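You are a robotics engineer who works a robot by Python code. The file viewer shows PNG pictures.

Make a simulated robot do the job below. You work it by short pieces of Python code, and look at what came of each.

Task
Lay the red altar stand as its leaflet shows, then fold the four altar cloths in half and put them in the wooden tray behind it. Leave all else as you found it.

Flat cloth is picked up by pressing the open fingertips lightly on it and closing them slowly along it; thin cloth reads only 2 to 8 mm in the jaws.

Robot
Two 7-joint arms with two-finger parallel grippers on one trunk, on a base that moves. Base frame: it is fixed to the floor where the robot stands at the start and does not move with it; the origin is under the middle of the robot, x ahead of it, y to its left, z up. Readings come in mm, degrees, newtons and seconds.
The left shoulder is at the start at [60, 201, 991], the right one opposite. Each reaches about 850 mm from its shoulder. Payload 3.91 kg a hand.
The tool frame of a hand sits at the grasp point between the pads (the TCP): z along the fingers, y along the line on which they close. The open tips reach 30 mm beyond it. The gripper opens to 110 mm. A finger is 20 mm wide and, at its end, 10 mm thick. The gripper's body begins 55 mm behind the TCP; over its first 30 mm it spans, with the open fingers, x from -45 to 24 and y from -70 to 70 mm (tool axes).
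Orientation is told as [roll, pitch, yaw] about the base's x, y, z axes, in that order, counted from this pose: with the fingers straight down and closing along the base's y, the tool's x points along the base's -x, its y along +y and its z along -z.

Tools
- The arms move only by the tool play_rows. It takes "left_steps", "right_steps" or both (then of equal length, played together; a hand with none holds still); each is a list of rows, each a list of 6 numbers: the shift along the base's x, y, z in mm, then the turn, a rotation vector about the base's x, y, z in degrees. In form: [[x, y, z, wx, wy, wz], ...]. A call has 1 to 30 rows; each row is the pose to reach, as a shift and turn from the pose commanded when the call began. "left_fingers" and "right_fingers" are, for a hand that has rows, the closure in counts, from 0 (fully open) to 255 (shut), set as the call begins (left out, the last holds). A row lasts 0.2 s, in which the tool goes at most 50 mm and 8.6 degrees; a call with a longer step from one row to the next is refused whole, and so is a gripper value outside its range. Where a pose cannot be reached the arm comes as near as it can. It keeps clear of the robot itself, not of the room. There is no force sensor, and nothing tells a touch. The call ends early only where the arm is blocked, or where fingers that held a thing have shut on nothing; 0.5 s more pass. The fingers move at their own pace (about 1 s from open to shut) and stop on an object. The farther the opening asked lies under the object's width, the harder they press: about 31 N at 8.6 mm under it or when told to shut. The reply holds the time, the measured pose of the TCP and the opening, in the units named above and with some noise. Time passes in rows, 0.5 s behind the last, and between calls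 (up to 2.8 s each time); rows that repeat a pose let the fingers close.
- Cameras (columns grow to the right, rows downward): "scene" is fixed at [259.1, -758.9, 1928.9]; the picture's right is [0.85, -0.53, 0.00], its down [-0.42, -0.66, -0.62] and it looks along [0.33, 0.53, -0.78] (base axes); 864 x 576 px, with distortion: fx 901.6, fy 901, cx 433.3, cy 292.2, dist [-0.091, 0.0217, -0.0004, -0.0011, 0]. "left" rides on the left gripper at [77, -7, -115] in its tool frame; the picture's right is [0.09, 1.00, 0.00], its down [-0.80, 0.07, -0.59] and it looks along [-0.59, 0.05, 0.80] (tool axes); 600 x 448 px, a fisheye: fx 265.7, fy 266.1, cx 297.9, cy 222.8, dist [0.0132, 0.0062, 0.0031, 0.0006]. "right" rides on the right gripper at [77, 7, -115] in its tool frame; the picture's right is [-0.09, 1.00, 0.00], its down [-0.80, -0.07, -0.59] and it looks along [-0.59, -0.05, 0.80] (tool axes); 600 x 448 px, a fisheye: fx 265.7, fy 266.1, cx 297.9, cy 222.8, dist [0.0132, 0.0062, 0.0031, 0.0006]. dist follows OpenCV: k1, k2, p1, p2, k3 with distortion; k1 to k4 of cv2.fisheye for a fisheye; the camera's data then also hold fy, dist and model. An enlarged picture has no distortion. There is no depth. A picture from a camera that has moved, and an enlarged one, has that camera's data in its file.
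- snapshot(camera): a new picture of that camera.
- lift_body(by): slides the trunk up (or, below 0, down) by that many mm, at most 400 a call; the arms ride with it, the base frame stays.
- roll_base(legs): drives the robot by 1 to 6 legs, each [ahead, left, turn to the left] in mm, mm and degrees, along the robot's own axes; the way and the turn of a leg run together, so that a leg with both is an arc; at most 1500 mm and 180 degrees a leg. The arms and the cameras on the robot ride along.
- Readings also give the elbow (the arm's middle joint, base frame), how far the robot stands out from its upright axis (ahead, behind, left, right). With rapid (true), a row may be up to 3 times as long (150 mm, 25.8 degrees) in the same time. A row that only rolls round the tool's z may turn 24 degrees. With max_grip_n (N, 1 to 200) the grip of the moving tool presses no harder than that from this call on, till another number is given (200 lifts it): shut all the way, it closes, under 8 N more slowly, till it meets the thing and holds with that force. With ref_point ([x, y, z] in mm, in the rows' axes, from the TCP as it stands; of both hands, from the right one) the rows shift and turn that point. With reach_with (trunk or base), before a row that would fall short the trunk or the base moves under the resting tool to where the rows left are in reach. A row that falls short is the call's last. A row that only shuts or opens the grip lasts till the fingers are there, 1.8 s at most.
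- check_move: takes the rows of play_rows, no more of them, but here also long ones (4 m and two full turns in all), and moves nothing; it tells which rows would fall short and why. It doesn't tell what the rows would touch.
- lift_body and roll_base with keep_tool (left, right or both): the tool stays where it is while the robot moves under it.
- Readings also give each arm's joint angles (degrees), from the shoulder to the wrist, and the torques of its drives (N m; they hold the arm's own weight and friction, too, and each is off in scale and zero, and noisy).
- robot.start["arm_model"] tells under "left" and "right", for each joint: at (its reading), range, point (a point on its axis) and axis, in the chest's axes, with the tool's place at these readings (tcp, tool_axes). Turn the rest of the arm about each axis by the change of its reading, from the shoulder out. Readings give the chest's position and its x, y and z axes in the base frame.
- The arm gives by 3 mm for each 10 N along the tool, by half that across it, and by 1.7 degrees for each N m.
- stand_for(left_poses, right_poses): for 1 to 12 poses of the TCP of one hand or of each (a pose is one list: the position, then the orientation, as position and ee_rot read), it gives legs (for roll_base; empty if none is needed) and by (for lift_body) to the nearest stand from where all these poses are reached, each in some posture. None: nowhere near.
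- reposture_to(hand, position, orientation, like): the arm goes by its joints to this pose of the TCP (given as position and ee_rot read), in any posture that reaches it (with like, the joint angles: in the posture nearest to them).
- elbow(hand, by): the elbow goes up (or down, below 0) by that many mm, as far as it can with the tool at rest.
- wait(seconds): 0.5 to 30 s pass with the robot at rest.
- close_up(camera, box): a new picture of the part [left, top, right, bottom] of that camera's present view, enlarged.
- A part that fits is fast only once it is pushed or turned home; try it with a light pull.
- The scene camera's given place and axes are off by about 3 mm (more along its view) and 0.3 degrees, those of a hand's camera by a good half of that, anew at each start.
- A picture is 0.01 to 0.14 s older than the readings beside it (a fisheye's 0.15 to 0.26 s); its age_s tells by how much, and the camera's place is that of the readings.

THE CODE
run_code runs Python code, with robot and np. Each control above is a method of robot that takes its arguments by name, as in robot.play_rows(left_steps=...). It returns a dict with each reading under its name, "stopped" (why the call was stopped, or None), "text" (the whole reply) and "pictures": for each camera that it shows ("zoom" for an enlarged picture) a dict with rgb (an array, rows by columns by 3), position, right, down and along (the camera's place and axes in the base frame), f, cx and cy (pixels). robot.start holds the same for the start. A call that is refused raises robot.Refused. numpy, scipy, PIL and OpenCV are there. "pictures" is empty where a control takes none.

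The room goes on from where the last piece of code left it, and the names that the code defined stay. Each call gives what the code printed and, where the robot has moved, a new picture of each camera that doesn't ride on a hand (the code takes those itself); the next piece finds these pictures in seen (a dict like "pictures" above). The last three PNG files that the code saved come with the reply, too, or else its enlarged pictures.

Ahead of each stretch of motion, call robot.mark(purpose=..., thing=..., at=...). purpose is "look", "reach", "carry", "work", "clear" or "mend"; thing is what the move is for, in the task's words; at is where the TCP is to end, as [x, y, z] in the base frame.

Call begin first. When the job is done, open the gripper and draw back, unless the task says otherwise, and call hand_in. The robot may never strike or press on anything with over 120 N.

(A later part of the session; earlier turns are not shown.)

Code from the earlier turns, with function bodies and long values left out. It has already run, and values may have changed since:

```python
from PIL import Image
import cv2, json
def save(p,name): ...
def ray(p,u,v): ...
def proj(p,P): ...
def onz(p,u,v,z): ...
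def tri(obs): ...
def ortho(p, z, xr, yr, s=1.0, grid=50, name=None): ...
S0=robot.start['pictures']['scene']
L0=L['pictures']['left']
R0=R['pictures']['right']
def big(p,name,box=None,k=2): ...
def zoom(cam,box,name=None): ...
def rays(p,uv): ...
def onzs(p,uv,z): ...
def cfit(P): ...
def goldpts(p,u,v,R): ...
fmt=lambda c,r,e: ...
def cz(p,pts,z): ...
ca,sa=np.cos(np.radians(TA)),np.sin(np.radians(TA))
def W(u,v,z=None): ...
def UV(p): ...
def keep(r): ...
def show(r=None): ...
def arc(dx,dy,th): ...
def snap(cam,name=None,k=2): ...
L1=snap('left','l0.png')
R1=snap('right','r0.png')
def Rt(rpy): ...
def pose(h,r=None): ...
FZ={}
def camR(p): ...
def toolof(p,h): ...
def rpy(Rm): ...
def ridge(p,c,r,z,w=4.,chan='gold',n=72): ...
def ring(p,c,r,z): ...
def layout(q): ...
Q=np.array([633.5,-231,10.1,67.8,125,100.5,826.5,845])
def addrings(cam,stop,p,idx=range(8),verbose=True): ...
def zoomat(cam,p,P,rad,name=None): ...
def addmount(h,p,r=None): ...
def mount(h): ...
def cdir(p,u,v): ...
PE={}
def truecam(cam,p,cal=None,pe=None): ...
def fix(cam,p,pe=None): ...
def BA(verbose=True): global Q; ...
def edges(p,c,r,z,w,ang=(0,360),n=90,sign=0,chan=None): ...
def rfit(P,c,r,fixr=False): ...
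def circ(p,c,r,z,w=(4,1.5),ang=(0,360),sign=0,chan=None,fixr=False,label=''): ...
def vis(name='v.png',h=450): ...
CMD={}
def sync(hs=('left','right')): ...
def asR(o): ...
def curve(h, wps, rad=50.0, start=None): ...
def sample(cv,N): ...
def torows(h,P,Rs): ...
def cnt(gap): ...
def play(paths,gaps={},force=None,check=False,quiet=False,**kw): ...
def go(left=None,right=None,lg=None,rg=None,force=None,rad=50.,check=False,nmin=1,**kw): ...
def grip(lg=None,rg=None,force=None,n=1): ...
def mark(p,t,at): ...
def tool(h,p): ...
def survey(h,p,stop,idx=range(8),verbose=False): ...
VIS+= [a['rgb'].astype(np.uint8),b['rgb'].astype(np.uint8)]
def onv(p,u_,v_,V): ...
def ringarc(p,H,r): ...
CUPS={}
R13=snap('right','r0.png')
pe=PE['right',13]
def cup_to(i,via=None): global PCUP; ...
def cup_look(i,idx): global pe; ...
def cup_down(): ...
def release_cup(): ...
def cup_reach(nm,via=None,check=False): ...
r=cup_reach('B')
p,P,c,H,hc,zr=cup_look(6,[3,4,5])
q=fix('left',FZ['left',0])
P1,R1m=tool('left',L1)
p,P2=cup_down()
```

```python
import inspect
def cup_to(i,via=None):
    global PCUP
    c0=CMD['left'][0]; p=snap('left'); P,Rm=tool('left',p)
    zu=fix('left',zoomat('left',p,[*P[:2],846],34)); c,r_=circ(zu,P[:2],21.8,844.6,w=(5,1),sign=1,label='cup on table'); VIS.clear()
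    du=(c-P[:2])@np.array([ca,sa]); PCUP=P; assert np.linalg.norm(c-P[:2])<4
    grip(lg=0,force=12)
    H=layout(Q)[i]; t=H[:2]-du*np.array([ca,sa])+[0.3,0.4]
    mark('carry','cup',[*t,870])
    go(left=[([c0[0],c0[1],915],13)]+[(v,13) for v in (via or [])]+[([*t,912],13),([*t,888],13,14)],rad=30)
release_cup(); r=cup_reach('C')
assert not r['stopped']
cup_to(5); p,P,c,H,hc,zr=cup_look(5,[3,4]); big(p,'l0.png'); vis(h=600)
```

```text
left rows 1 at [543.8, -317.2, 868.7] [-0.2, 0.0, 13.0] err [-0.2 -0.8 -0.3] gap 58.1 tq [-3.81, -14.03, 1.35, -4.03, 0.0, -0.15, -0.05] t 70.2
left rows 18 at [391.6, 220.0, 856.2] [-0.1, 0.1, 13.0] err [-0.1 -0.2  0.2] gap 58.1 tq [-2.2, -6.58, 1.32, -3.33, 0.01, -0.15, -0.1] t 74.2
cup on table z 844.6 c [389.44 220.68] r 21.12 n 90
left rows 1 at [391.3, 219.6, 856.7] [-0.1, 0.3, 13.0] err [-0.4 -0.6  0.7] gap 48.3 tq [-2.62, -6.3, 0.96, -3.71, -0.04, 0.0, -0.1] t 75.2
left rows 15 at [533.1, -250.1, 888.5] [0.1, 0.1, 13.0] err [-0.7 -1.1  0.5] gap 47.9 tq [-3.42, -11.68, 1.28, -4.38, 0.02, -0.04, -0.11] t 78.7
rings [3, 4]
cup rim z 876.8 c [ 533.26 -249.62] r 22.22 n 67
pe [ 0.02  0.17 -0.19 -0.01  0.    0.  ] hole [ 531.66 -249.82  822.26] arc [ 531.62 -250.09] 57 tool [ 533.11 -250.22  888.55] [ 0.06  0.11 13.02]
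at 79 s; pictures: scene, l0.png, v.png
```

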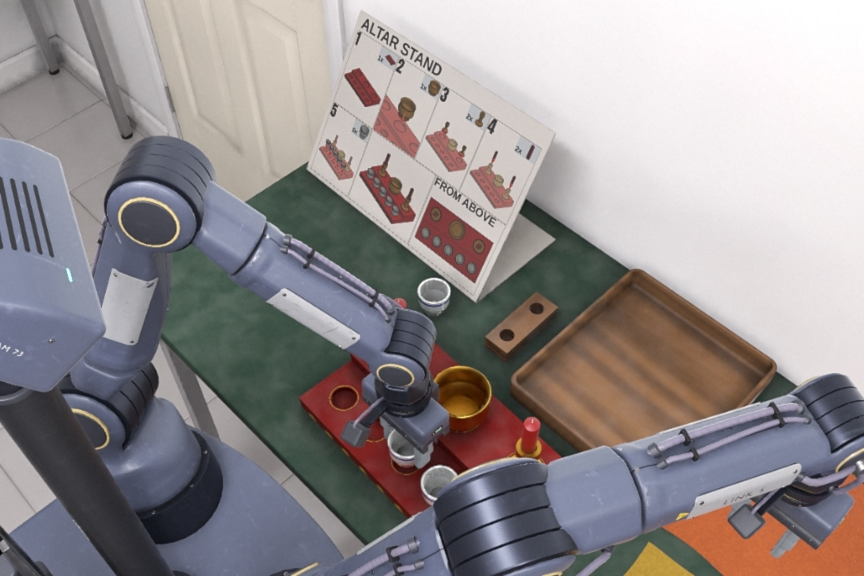

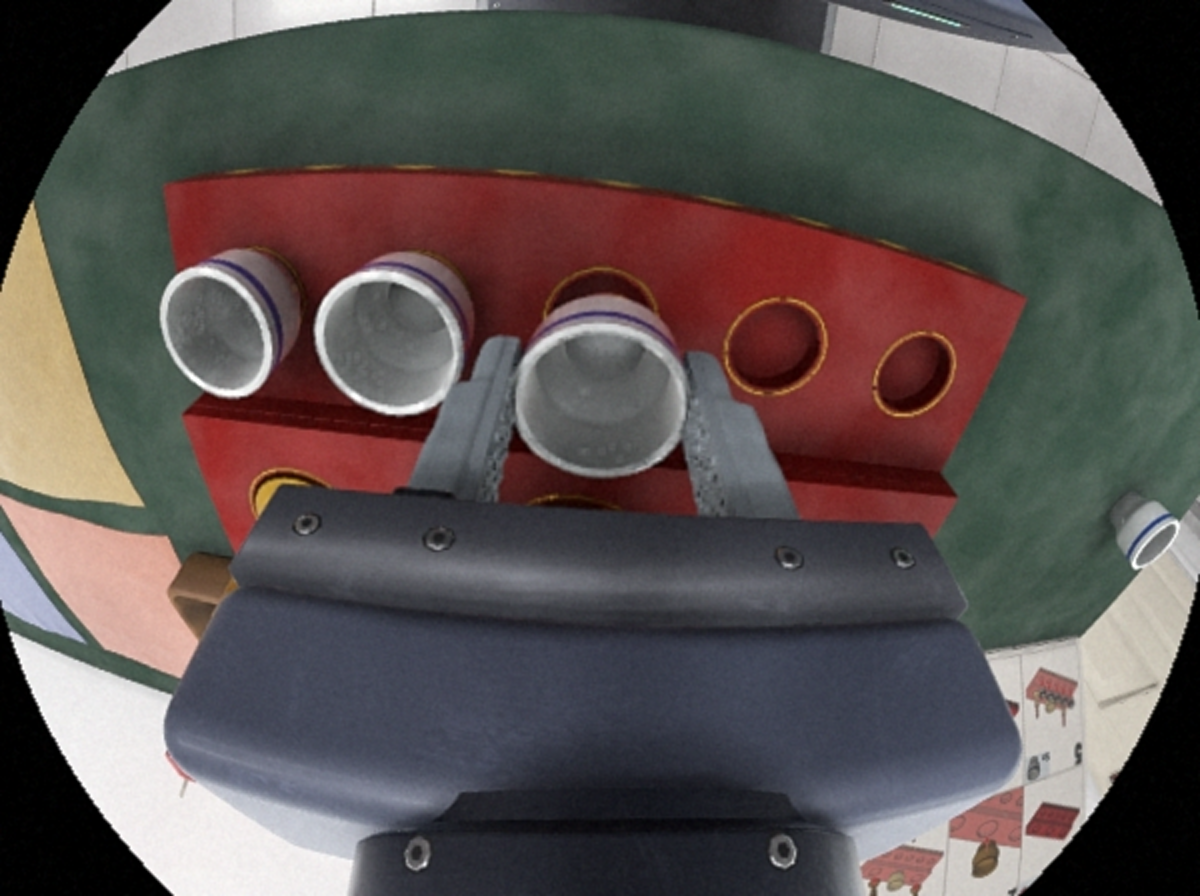

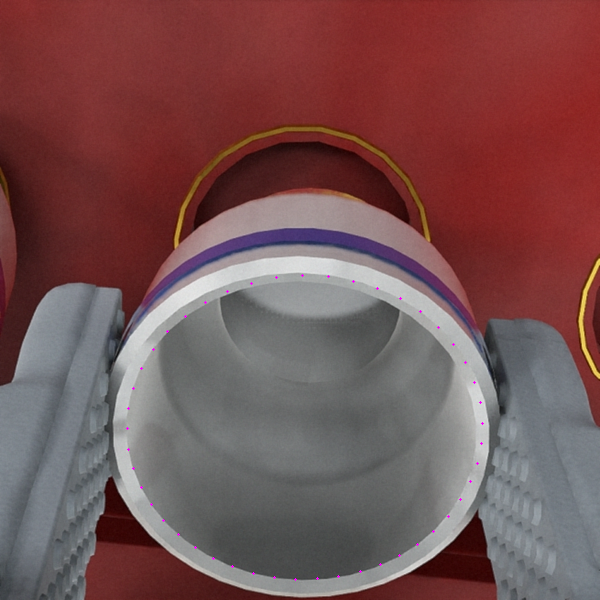

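```python
def cupfit(p,pe,H,zr):
    zu=fix('left',zoomat('left',p,[*H[:2],zr-8],34),pe)
    return circ(zu,H[:2],24.5,zr,w=(3,1),sign=-1,label='outer rim')
c2,r2=cupfit(p,pe,H,zr); vis(h=600)
```

```text
outer rim z 876.8 c [ 534.03 -249.03] r 24.5 n 54
at 79 s; pictures: v.png
```

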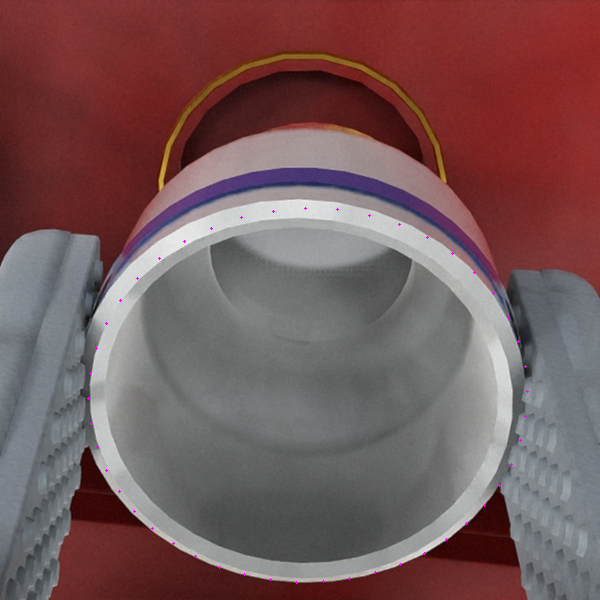

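```python
def rimfit(h,p,pe,c0,zr):
    zu=fix(h,zoomat(h,p,[*c0[:2],zr-4],33),pe)
    return circ(zu,c0[:2],21.82,zr,w=(3,1.2),ang=(-65,90),sign=1,fixr=True,label='far rim')[0]
c=rimfit('left',p,pe,P,zr); VIS.clear()
assert np.linalg.norm(c-[533.75,-249.85])<0.6
p,P2=cup_down()
assert P2[2]-PCUP[2]<16
def cup_to(i,via=None):
    global PCUP
    c0=CMD['left'][0]; p=snap('left'); P,Rm=tool('left',p)
    c=rimfit('left',p,None,P,844.6); VIS.clear()
    du=(c-P[:2])@np.array([ca,sa]); PCUP=P; assert np.linalg.norm(c-P[:2])<4
    grip(lg=0,force=12)
    H=layout(Q)[i]; t=H[:2]-du*np.array([ca,sa])+[0.3,0.6]
    mark('carry','cup',[*t,870])
    go(left=[([c0[0],c0[1],915],13)]+[(v,13) for v in (via or [])]+[([*t,912],13),([*t,888],13,14)],rad=30)
release_cup(); r=cup_reach('D',via=[W(470,-130,925)])
assert not r['stopped']
cup_to(4,via=[W(470,-130,915)]); p,P,c,H,hc,zr=cup_look(4,[3]); VIS.clear(); c=rimfit('left',p,pe,P,zr); big(p,'l0.png'); vis(h=600)
```

```text
far rim z 876.8 c [ 533.85 -249.4 ] r 21.82 n 87
left rows 4 at [531.3, -251.8, 870.2] [0.0, 0.1, 13.0] err [ 0.  -1.6  1.2] gap 47.9 tq [-2.6, -10.77, 1.05, -3.1, -0.01, 0.02, -0.12] t 79.8
at [ 531.25 -251.79  870.2 ] wanted [ 530.9  -250.78] rise over pick 14.1
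left rows 1 at [530.4, -251.1, 869.4] [-0.1, 0.1, 13.0] err [-0.9 -0.9  0.4] gap 58.1 tq [-3.56, -11.0, 1.32, -4.33, 0.0, -0.01, -0.06] t 80.6
left rows 16 at [527.7, 185.9, 856.4] [-0.1, 0.1, 13.0] err [-0.  -0.7  0.4] gap 58.1 tq [-4.1, -11.15, 1.1, -3.78, -0.07, -0.17, -0.07] t 84.3
far rim z 844.6 c [527.49 187.5 ] r 21.82 n 90
left rows 1 at [527.8, 186.3, 856.6] [0.0, 0.3, 13.0] err [ 0.1 -0.3  0.6] gap 48.6 tq [-4.2, -10.46, 1.34, -4.23, 0.02, 0.0, -0.04] t 85.4
left rows 13 at [519.0, -182.4, 889.0] [0.0, 0.2, 13.0] err [-0.4  0.1  1. ] gap 48.6 tq [-3.18, -9.31, 1.36, -4.13, 0.0, -0.09, -0.08] t 89.2
rings [3]
cup rim z 876.9 c [ 520.38 -182.69] r 21.94 n 86
pe [ 0.08 -0.59 -0.28 -0.05  0.   -0.01] hole [ 519.4  -182.93  822.27] arc [ 519.36 -182.97] 55 tool [ 518.89 -182.44  888.97] [-1.0e-02  2.4e-01  1.3e+01]
far rim z 876.9 c [ 520.48 -182.46] r 21.82 n 89
at 89 s; pictures: scene, l0.png, v.png
```

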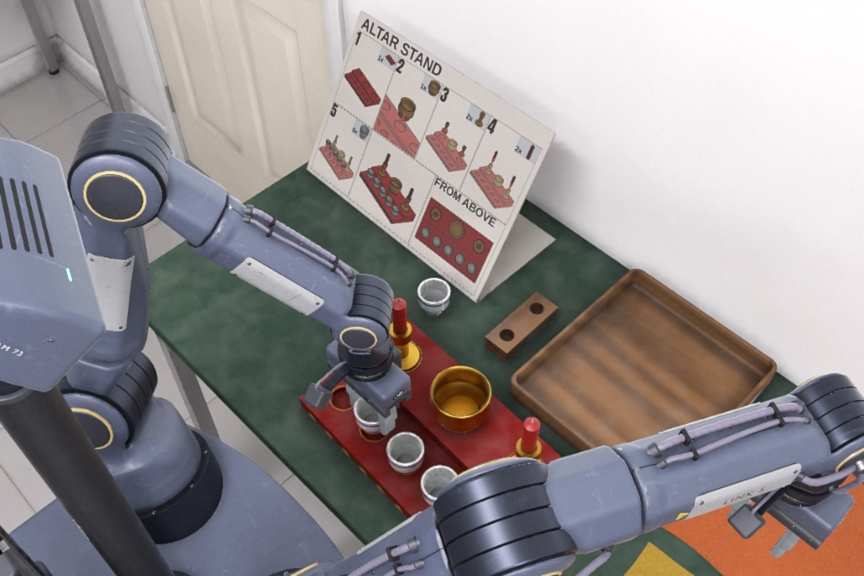

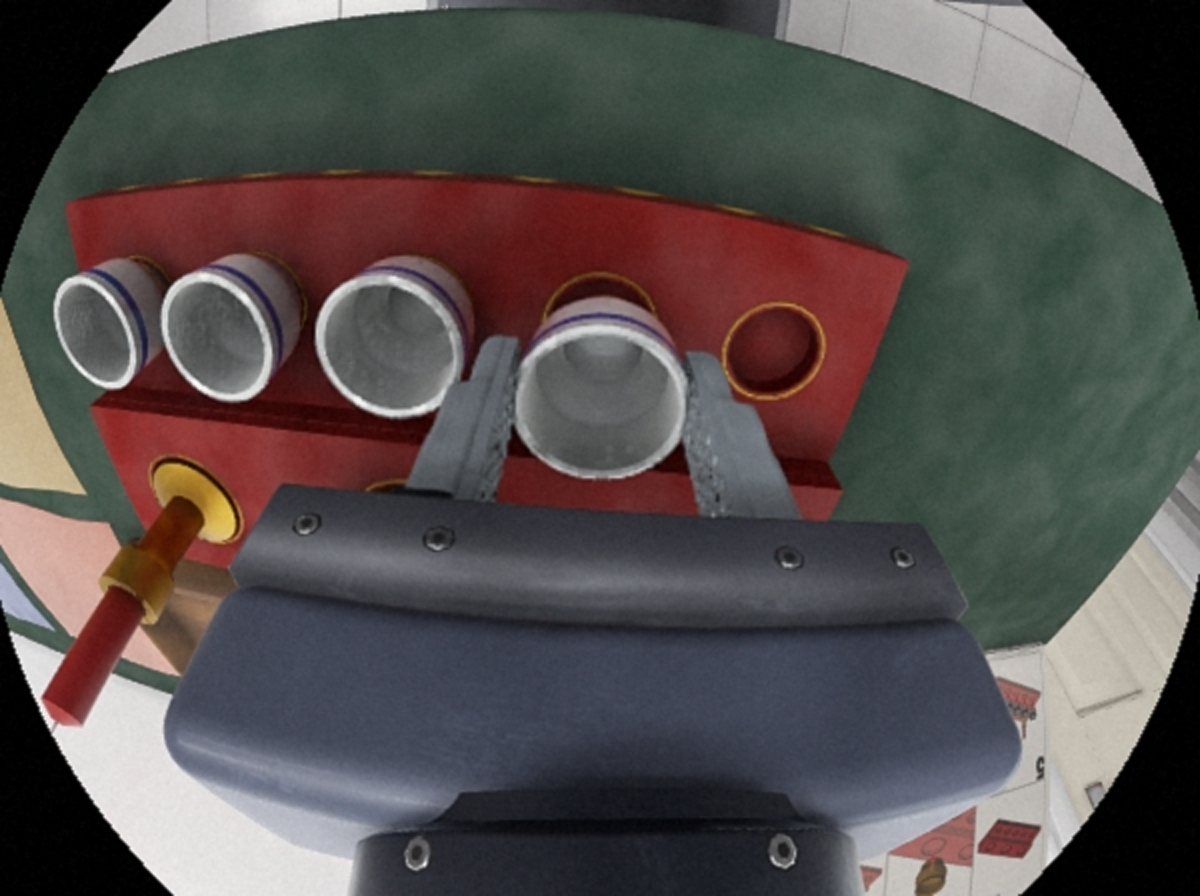

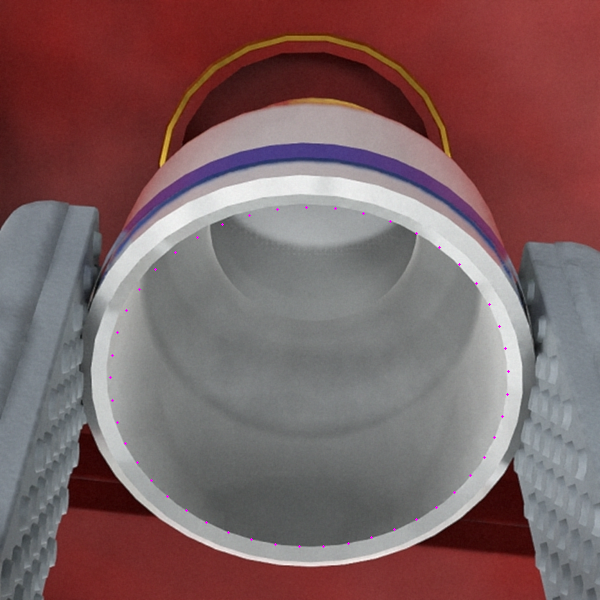

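```python
p,P2=cup_down()
assert P2[2]-PCUP[2]<16
release_cup()
c0=CMD['left'][0]; g=CUPS['E']+[0.4,1.2]
w=[([c0[0],c0[1],925],13),(W(475,-135,925),8),(W(650,-135,925),-7),([*g,915],-7),([*g,856],-7,20)]
go(left=w,rad=30,check=True)
mark('reach','cup',[*g,856]); r=go(left=w,rad=30)
p=snap('left','l0.png'); P,Rm=tool('left',p); c=rimfit('left',p,None,P,844.6); VIS.clear(); print(P.round(2))
```

```text
left rows 4 at [517.9, -183.3, 870.3] [-0.1, 0.1, 13.0] err [-0.2 -0.3  1.3] gap 48.6 tq [-3.14, -9.51, 1.16, -2.98, 0.0, 0.13, -0.09] t 90.6
at [ 517.87 -183.37  870.21] wanted [ 517.8  -182.93] rise over pick 13.8
left rows 1 at [518.1, -183.4, 869.7] [-0.1, 0.2, 13.1] err [ 0.  -0.4  0.7] gap 57.8 tq [-3.45, -9.32, 1.2, -3.85, -0.01, -0.06, -0.06] t 91.3
every row is in reach
left rows 14 at [709.6, -33.5, 856.4] [-0.1, 0.1, -6.9] err [-0.6 -0.2  0.4] gap 57.8 tq [-5.95, -15.99, 1.54, -4.44, -0.02, -0.17, -0.07] t 94.6
far rim z 844.6 c [710.41 -32.33] r 21.82 n 90
[709.79 -33.29 856.45]
at 95 s; pictures: scene, l0.png
```

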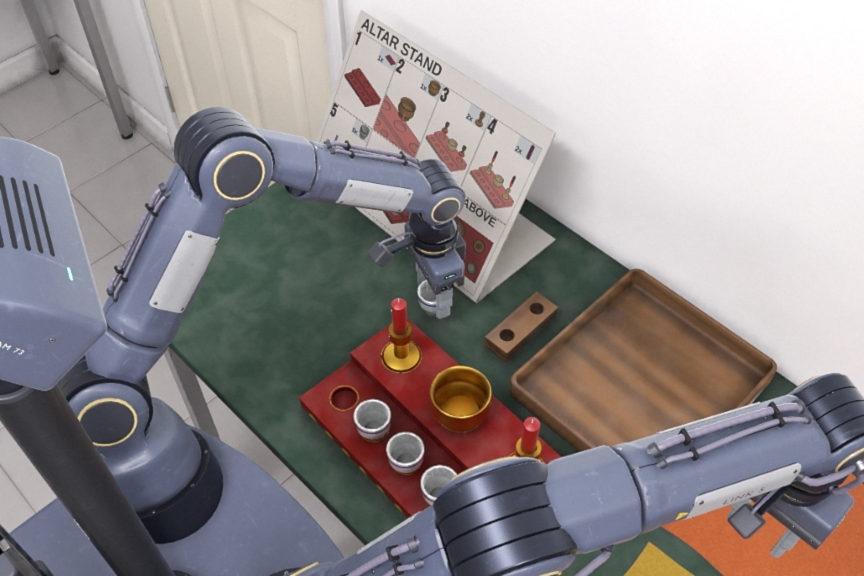

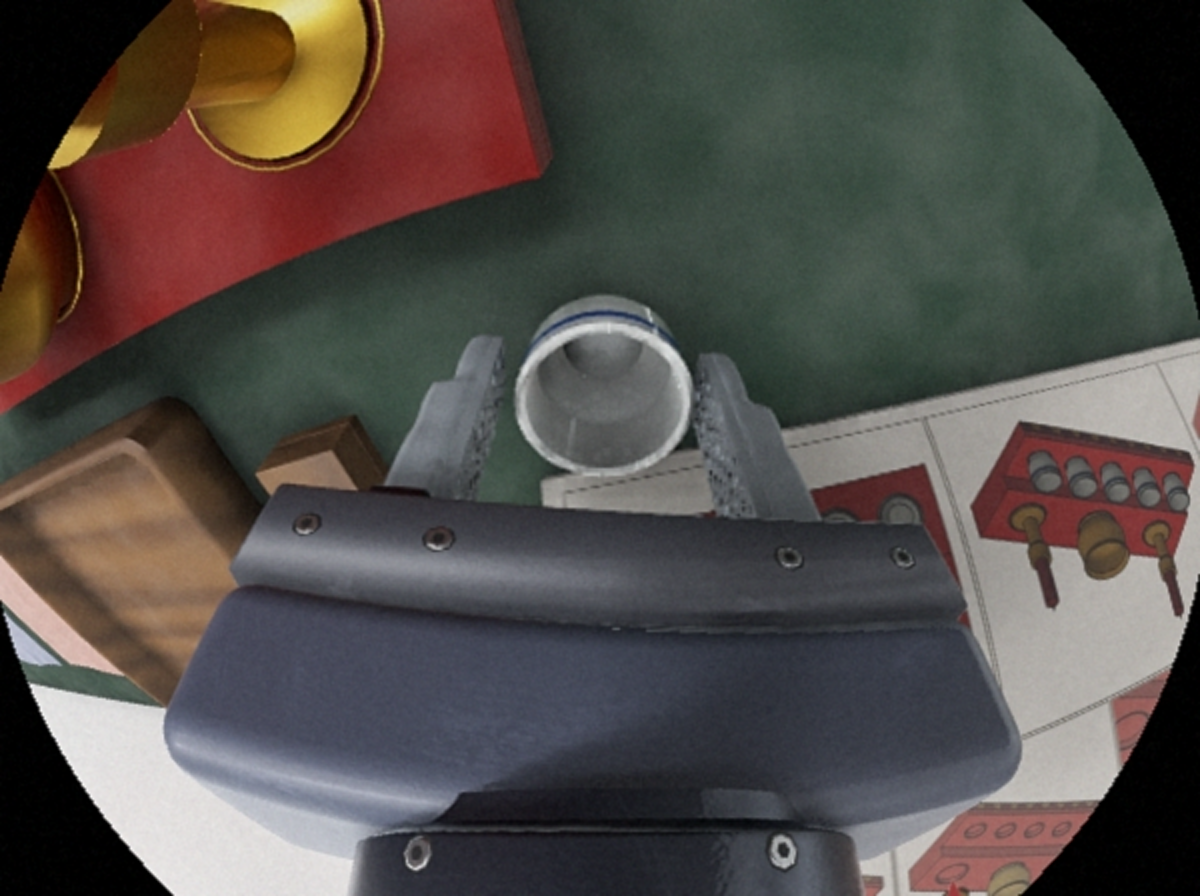

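```python
du=-(c-P[:2])@Rm[:2,0]; PCUP=P; print(du)
grip(lg=0,force=12)
H=layout(Q)[3]; t=H[:2]-du*np.array([ca,sa])+[0.2,0.5]; c0=CMD['left'][0]
mark('carry','cup',[*t,870])
go(left=[([c0[0],c0[1],915],-7),(W(650,-135,915),-7),(W(475,-135,915),8),([*t,912],13),([*t,888],13,14)],rad=30)
p=snap('left','l0.png'); P,Rm=tool('left',p); pe=np.zeros(6); zr=844.6+P[2]-PCUP[2]
c=rimfit('left',p,pe,P,zr)
zu=fix('left',zoomat('left',p,[*H[:2],zr-18],40),pe); hc,k=ringarc(zu,H,20.33); print('hole',H.round(2),'arc',hc.round(2),k,'tool',P.round(2)); vis()
```

```text
0.49620932483072716
left rows 1 at [710.4, -33.3, 856.3] [0.0, 0.3, -6.9] err [ 0.2 -0.   0.3] gap 48.3 tq [-6.27, -15.37, 1.42, -5.04, -0.01, -0.02, -0.04] t 95.7
left rows 12 at [506.5, -116.4, 888.4] [0.3, 0.1, 13.1] err [-0.4 -0.7  0.4] gap 48.3 tq [-2.89, -7.86, 1.36, -3.75, -0.03, -0.14, -0.11] t 98.5
far rim z 876.5 c [ 507.54 -116.03] r 21.82 n 90
hole [ 507.15 -116.12  822.27] arc [ 507.13 -116.21] 55 tool [ 506.49 -116.46  888.36]
at 99 s; pictures: scene, l0.png, v.png
```

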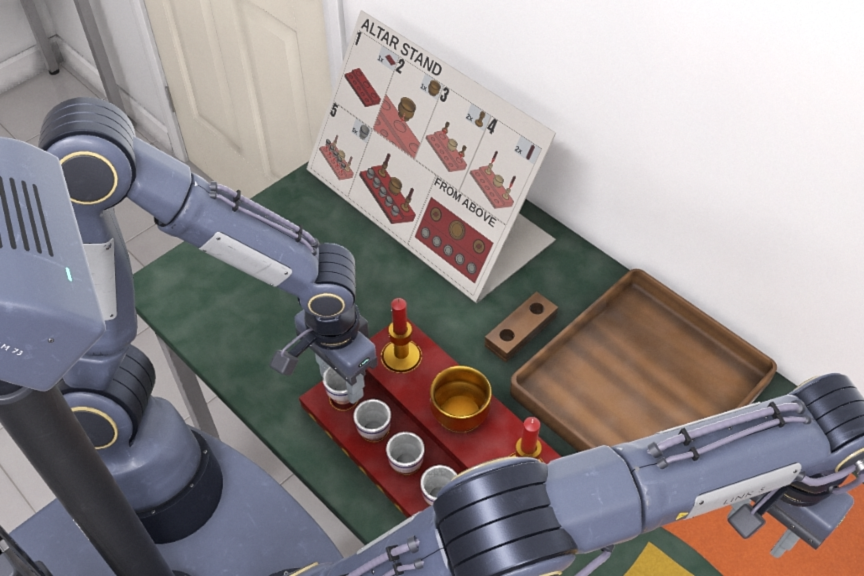

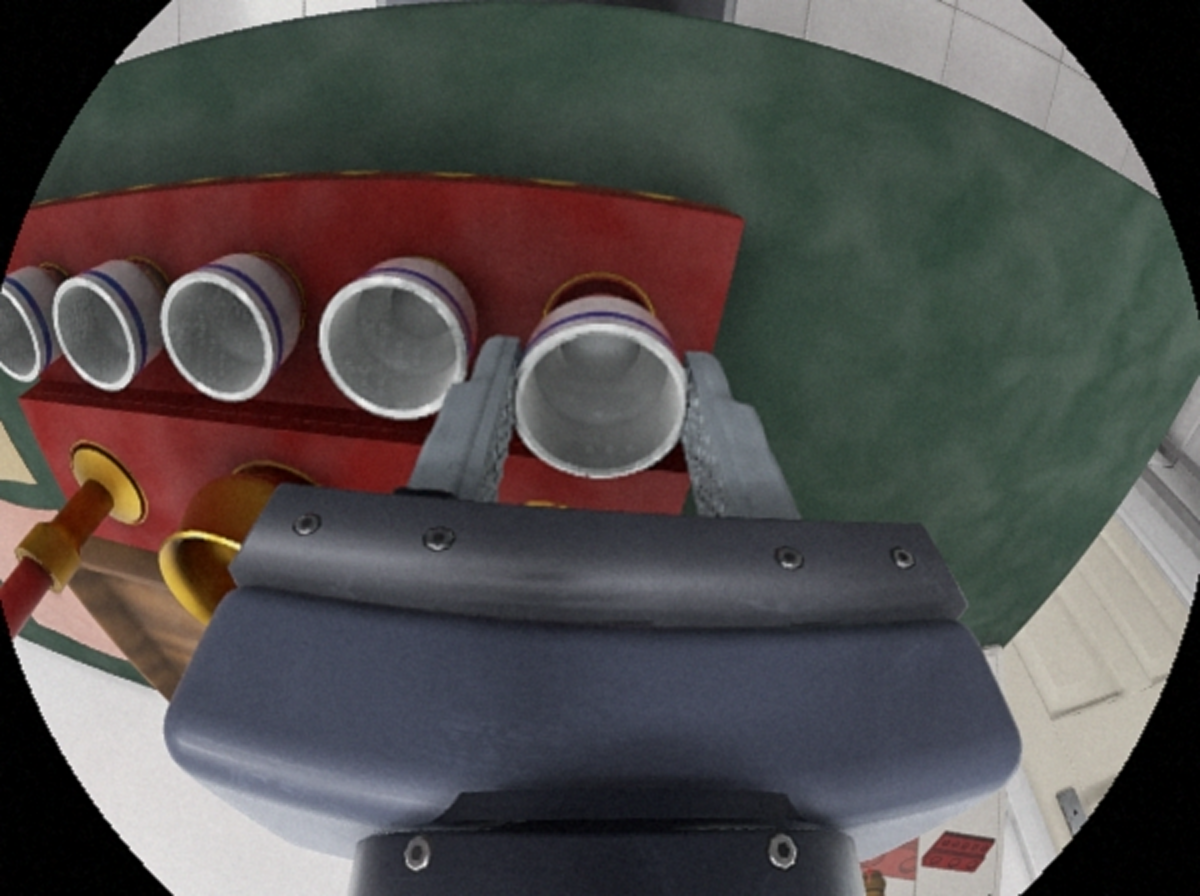

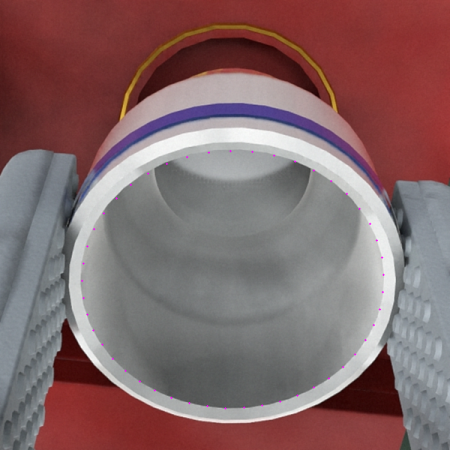

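```python
p,P2=cup_down()
assert P2[2]-PCUP[2]<16
c0=CMD['left'][0]; mark('clear','cup',[c0[0],c0[1],1050]); grip(lg=58)
go(left=[([c0[0],c0[1],1050],13)])
R20=snap('right','r0.png'); addmount('right',R20); L20=snap('left'); addmount('left',L20)
def omap(p,z,ur,vr,s=1.0,grid=50,name=None):
    us=np.arange(ur[1],ur[0],-1/s); vs=np.arange(vr[1],vr[0],-1/s); U,V=np.meshgrid(us,vs,indexing='ij')
    Pw=np.stack([U*ca-V*sa,U*sa+V*ca,np.full_like(U,z)],-1); uv=proj(p,Pw).astype(np.float32)
    im=cv2.remap(np.ascontiguousarray(p['rgb']).astype(np.uint8),uv[...,0],uv[...,1],cv2.INTER_CUBIC)
    if grid:
        for x in np.arange(np.ceil(ur[0]/grid)*grid,ur[1],grid):
            r=int(round((ur[1]-x)*s)); cv2.putText(im,str(int(x)),(2,r+4),0,0.35,(0,255,255),1)
            for y in np.arange(np.ceil(vr[0]/grid)*grid,vr[1],grid):
                cv2.drawMarker(im,(int(round((vr[1]-y)*s)),r),(0,255,255),cv2.MARKER_CROSS,5,1)
        for y in np.arange(np.ceil(vr[0]/grid)*grid,vr[1],grid):
            cv2.putText(im,str(int(y)),(int(round((vr[1]-y)*s))-16,12),0,0.35,(0,255,255),1)
    if name: Image.fromarray(im).save(name)
    return im
omap(fix('right',R20),799.5,(300,1050),(-1400,-300),1.1,name='o0.png'); omap(fix('scene',S0),799.5,(300,1050),(-1400,-300),1.1,name='o1.png');
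```

```text
left rows 4 at [506.2, -116.7, 870.1] [0.4, 0.1, 13.0] err [-0.1 -0.5  1.1] gap 48.3 tq [-3.05, -8.05, 1.24, -3.12, 0.18, 0.06, -0.14] t 99.6
at [ 506.16 -116.71  870.25] wanted [ 506.1 -116.6] rise over pick 13.8
left rows 1 at [506.2, -116.6, 869.5] [0.2, 0.0, 13.0] err [-0.1 -0.4  0.5] gap 58.1 tq [-3.43, -7.74, 1.15, -3.42, -0.03, -0.12, -0.03] t 100.3
left rows 6 at [506.1, -116.4, 1050.6] [0.2, -0.1, 13.0] err [-0.2 -0.2  0.6] gap 58.1 tq [-2.24, -4.08, 1.82, -5.19, 0.0, -0.18, -0.07] t 102.1
at 102 s; pictures: scene, r0.png, o0.png, o1.png
```

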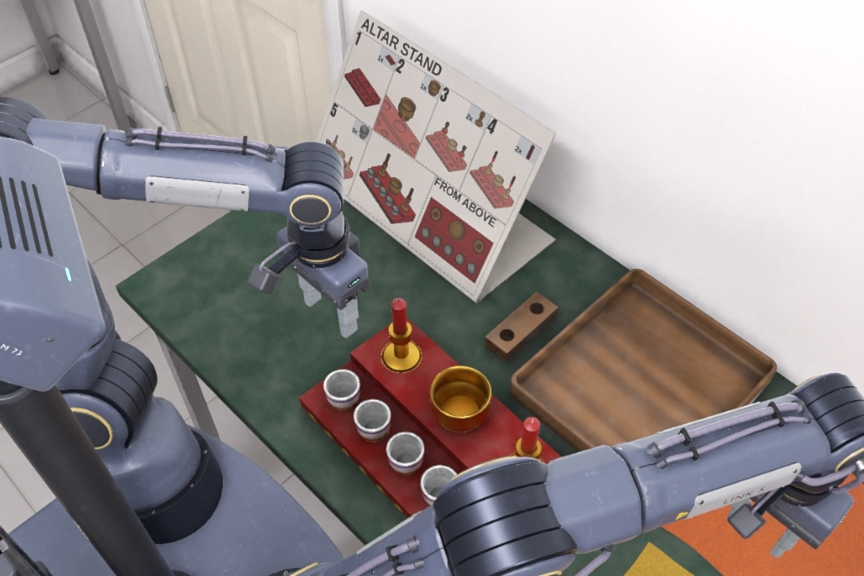

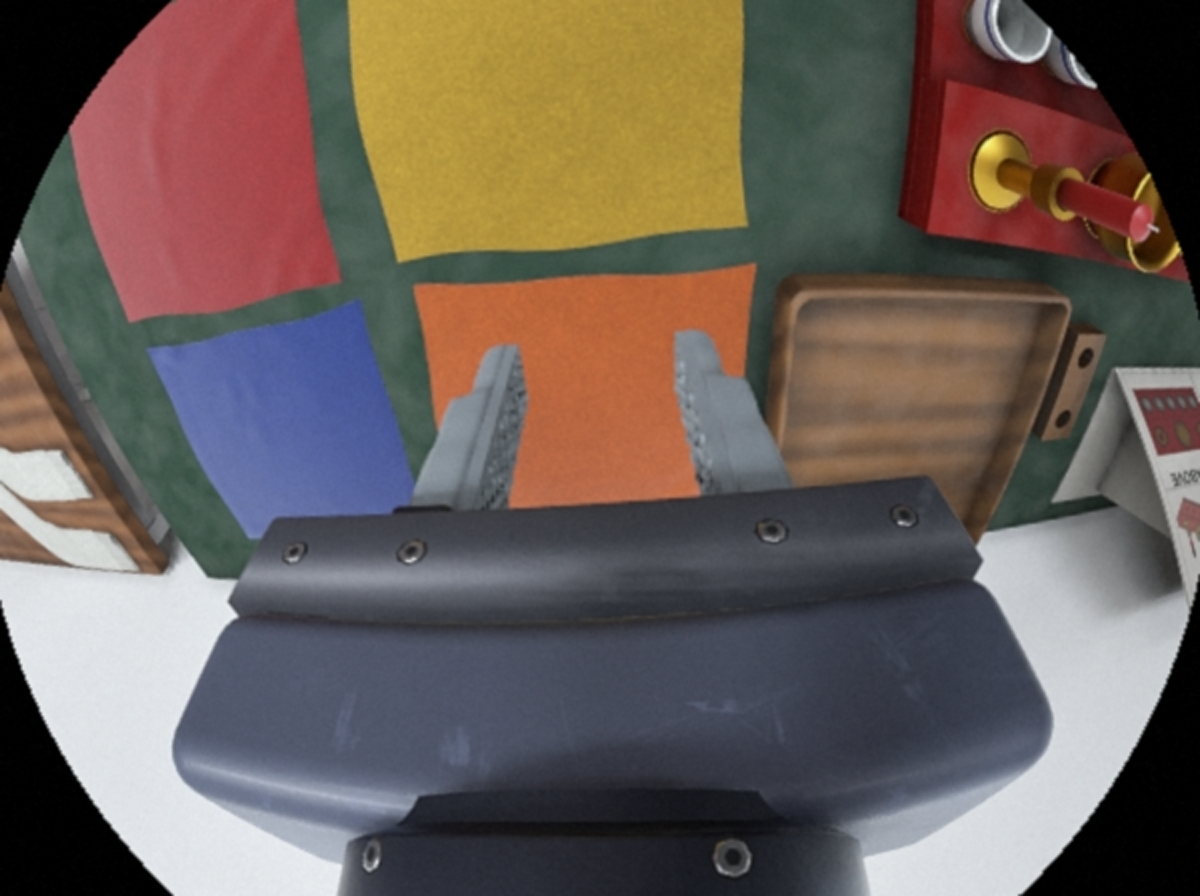

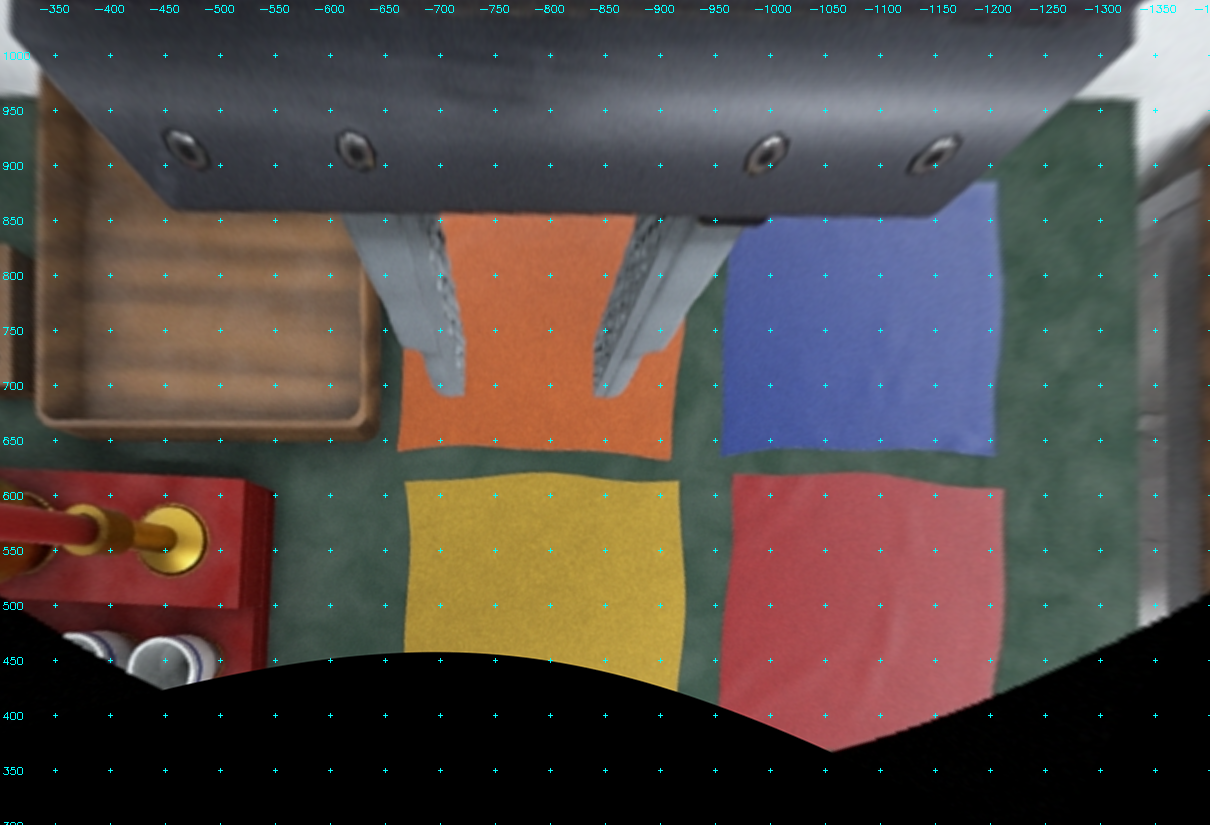

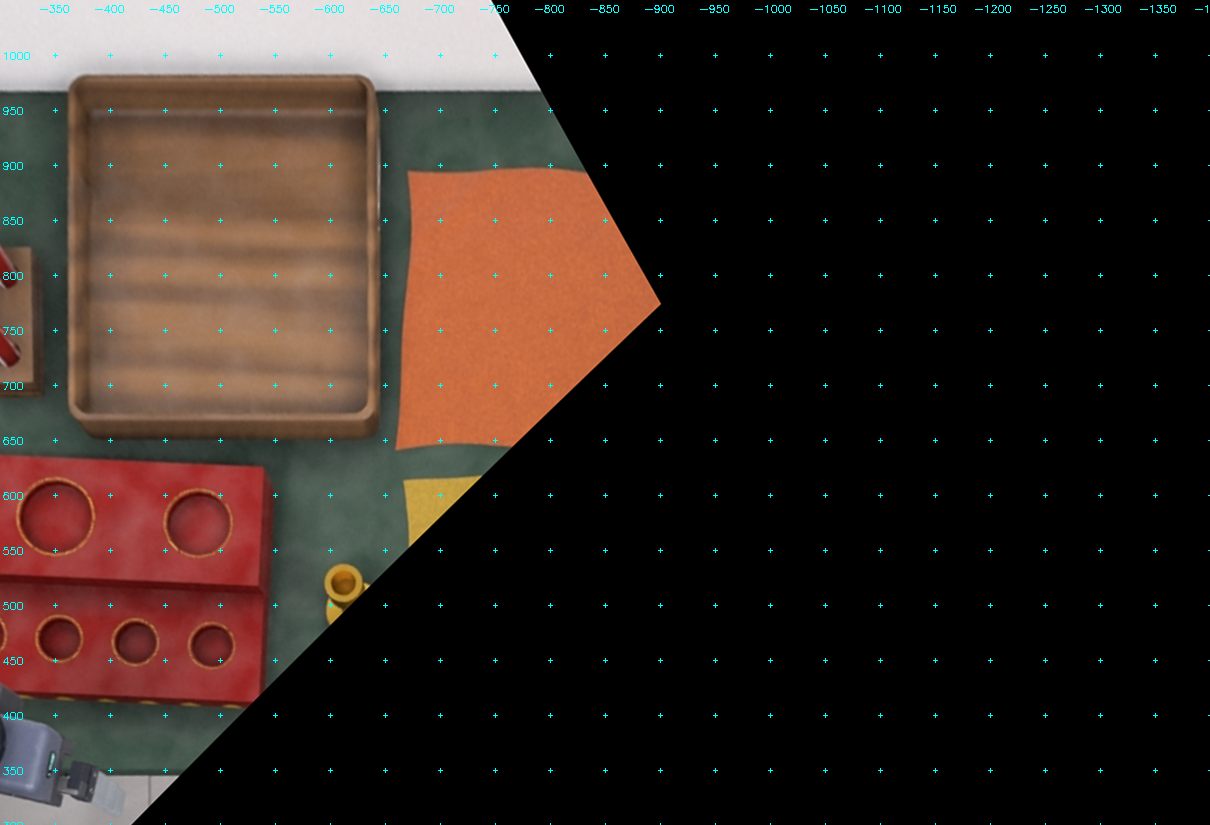

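```python
ZTR=fix('right',zoom('right',[375,125,545,280],'a.png'))
big(L20,'l0.png')
ZTS=fix('scene',zoom('scene',[500,255,790,455],'b.png'))
```

```text
at 102 s; pictures: a.png, l0.png, b.png
```

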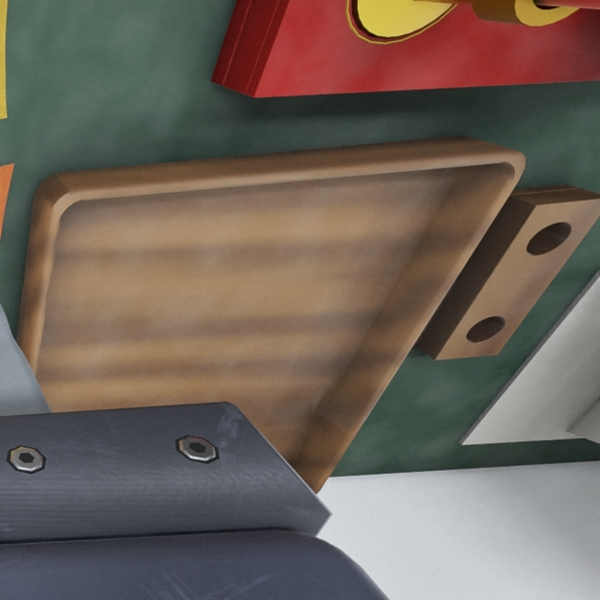

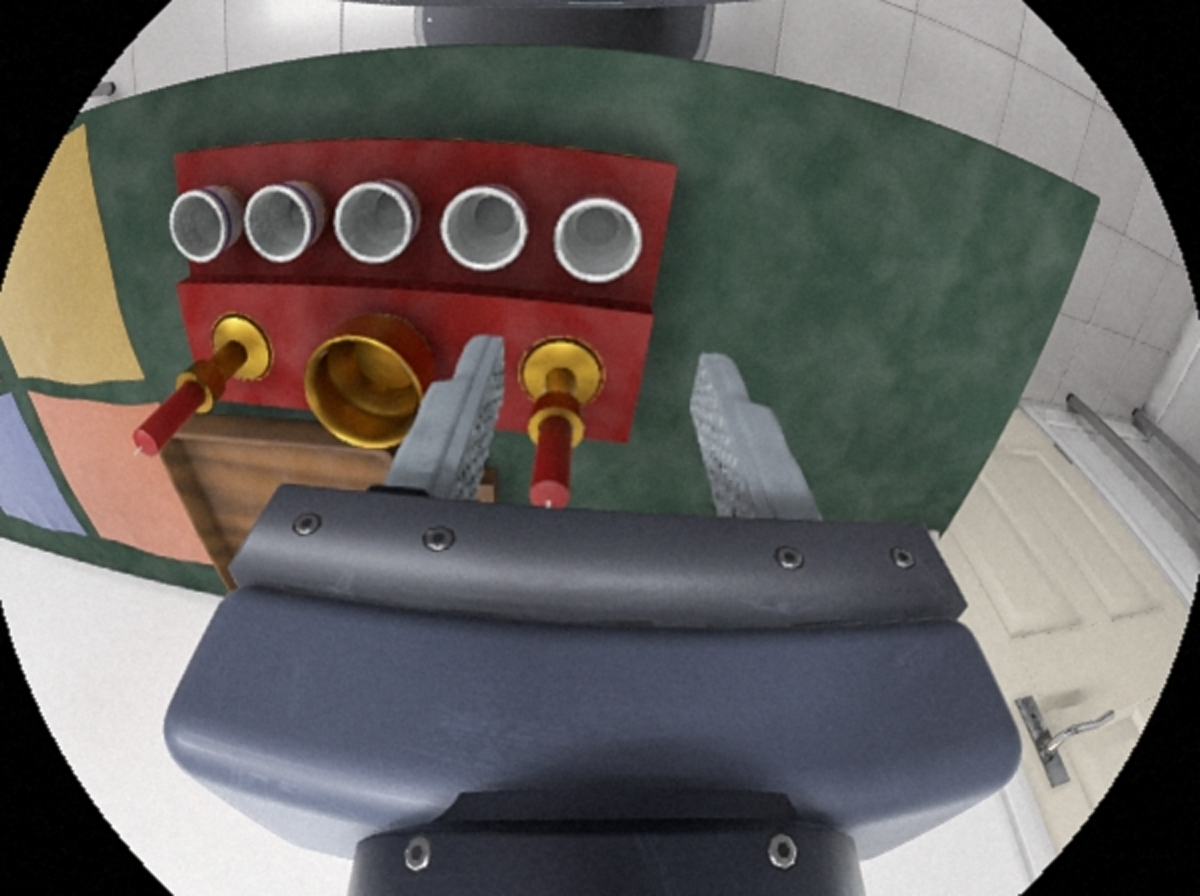

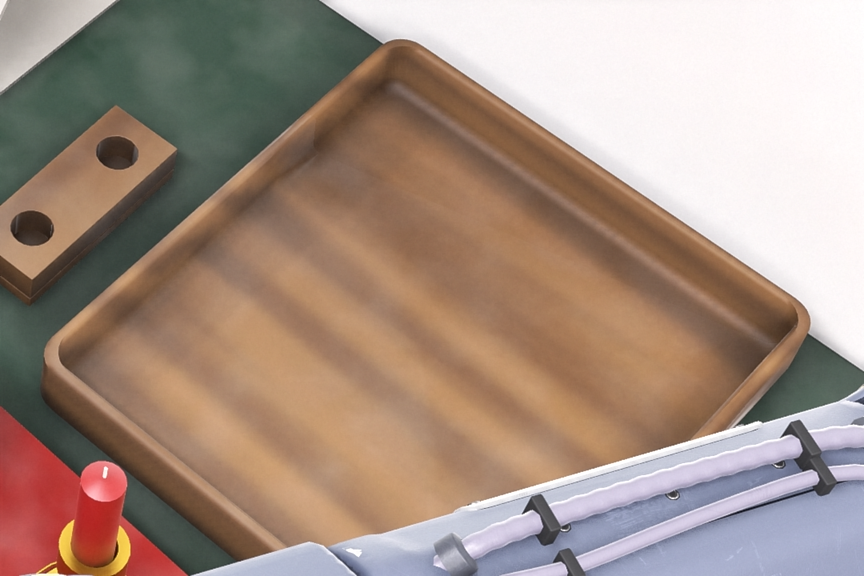

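```python
a=omap(ZTR,836,(630,990),(-680,-340),2.0,grid=20); b=omap(fix('scene',S0),836,(630,990),(-680,-340),2.0,grid=20)
Image.fromarray(np.hstack([a,b])).save('a.png')
a=omap(ZTR,806,(630,990),(-680,-340),2.0,grid=20); b=omap(ZTS,806,(630,990),(-680,-340),2.0,grid=20)
Image.fromarray(np.hstack([a,b])).save('b.png')
r0=fix('right',R0); l0=fix('left',L0)
print('legs feet',UV(onz(r0,101,148,0)),UV(onz(r0,137,161,0)),UV(onz(r0,433,62,0)), UV(onz(l0,47,112,0)))
for z in (150,250,330): print('base at',z,[onz(r0,u_,v_,z)[:2].round() for u_,v_ in ((318,3),(330,25),(350,33),(430,35),(455,25),(464,5))],[onz(l0,u_,v_,z)[:2].round() for u_,v_ in ((245,2),(265,17),(350,23),(375,12),(384,1))])
```

```text
legs feet [  229.6 -1467.6] [  387.6 -1294.1] [385. 161.] [  234.3 -1473.9]
base at 150 [array([ 133., -245.]), array([ 213., -211.]), array([ 243., -144.]), array([233., 152.]), array([181., 256.]), array([ 97., 295.])] [array([ 193., -212.]), array([ 246., -142.]), array([238., 142.]), array([182., 222.]), array([135., 248.])]
base at 250 [array([ 151., -253.]), array([ 223., -223.]), array([ 249., -163.]), array([241., 102.]), array([194., 196.]), array([118., 231.])] [array([ 211., -193.]), array([ 259., -129.]), array([252., 125.]), array([201., 197.]), array([159., 220.])]
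base at 330 [array([ 165., -260.]), array([ 230., -232.]), array([ 255., -178.]), array([247.,  63.]), array([204., 148.]), array([136., 180.])] [array([ 226., -177.]), array([ 269., -119.]), array([263., 112.]), array([217., 177.]), array([178., 198.])]
at 102 s; pictures: a.png, b.png
```

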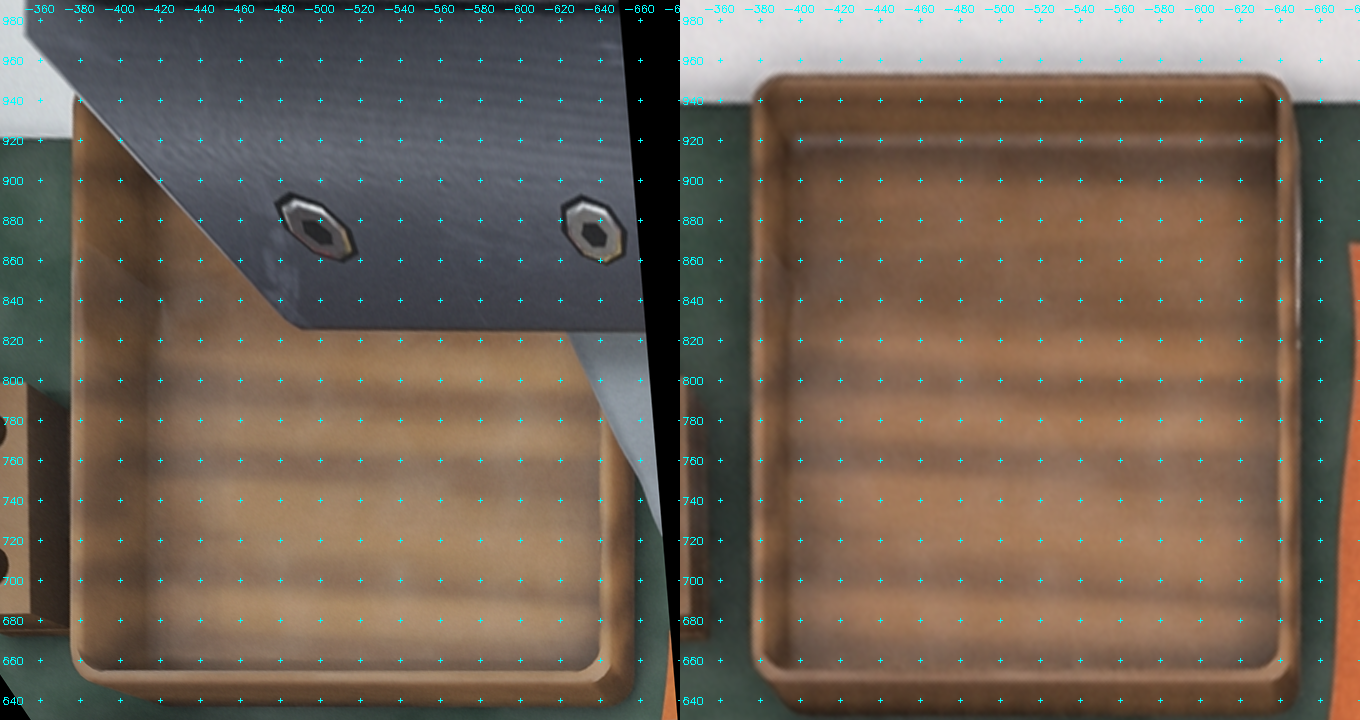

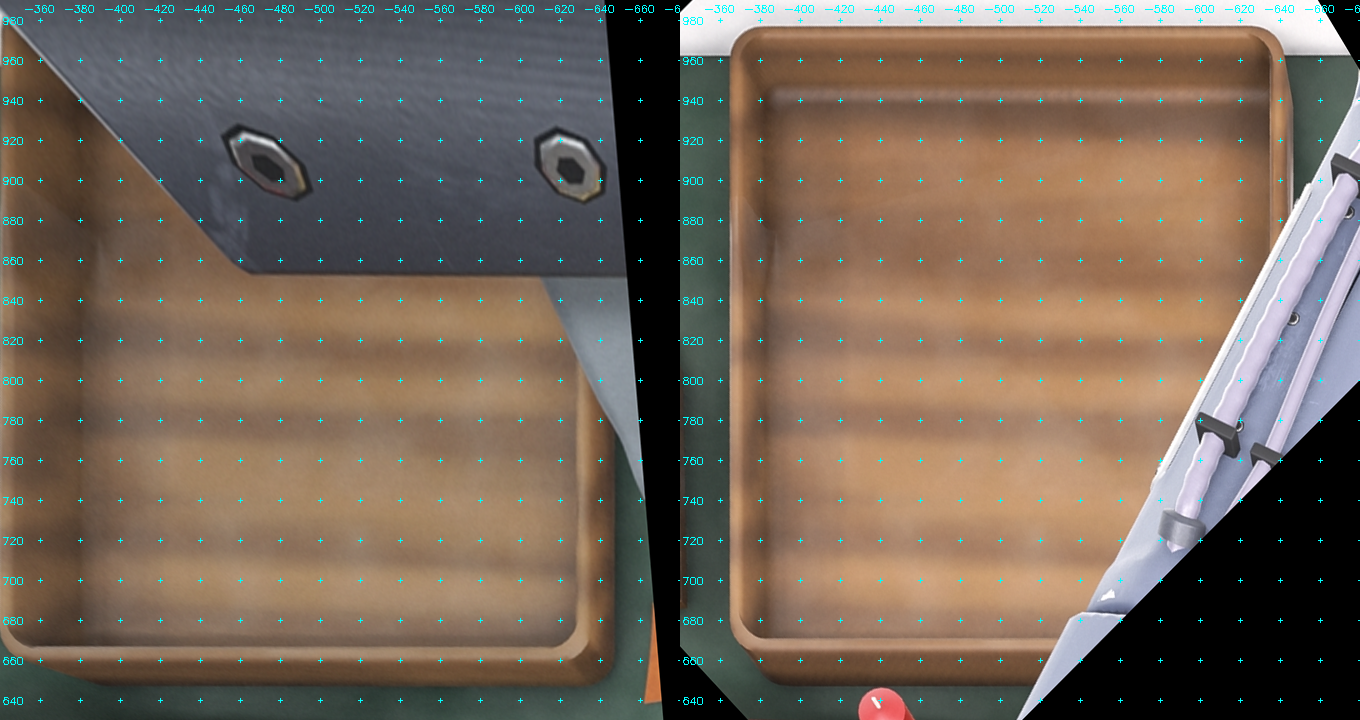

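```python
def uvz(p,u_,v_,zs): return [(z,UV(onz(p,u_,v_,z)).tolist()) for z in zs]
print('L20',uvz(fix('left',L20),290,1.5,(800,750,700,650,600)))
print('hover',uvz(fix('left',p),275,0.5,(800,750,700,650,600)))
a=omap(fix('right',R1,PE['right',1]),800,(330,950),(-1260,-620),1.2); b=omap(fix('right',R13),800,(330,950),(-1260,-620),1.2)
Image.fromarray(np.hstack([a,b])).save('a.png')
zoom('left',[180,0,420,60],'b.png');
```

```text
L20 [(800, [322.5, -250.9]), (750, [313.1, -253.0]), (700, [303.8, -255.1]), (650, [294.5, -257.2]), (600, [285.1, -259.4])]
hover [(800, [355.8, -252.7]), (750, [346.3, -257.2]), (700, [336.8, -261.7]), (650, [327.3, -266.2]), (600, [317.8, -270.7])]
at 102 s; pictures: a.png, b.png
```

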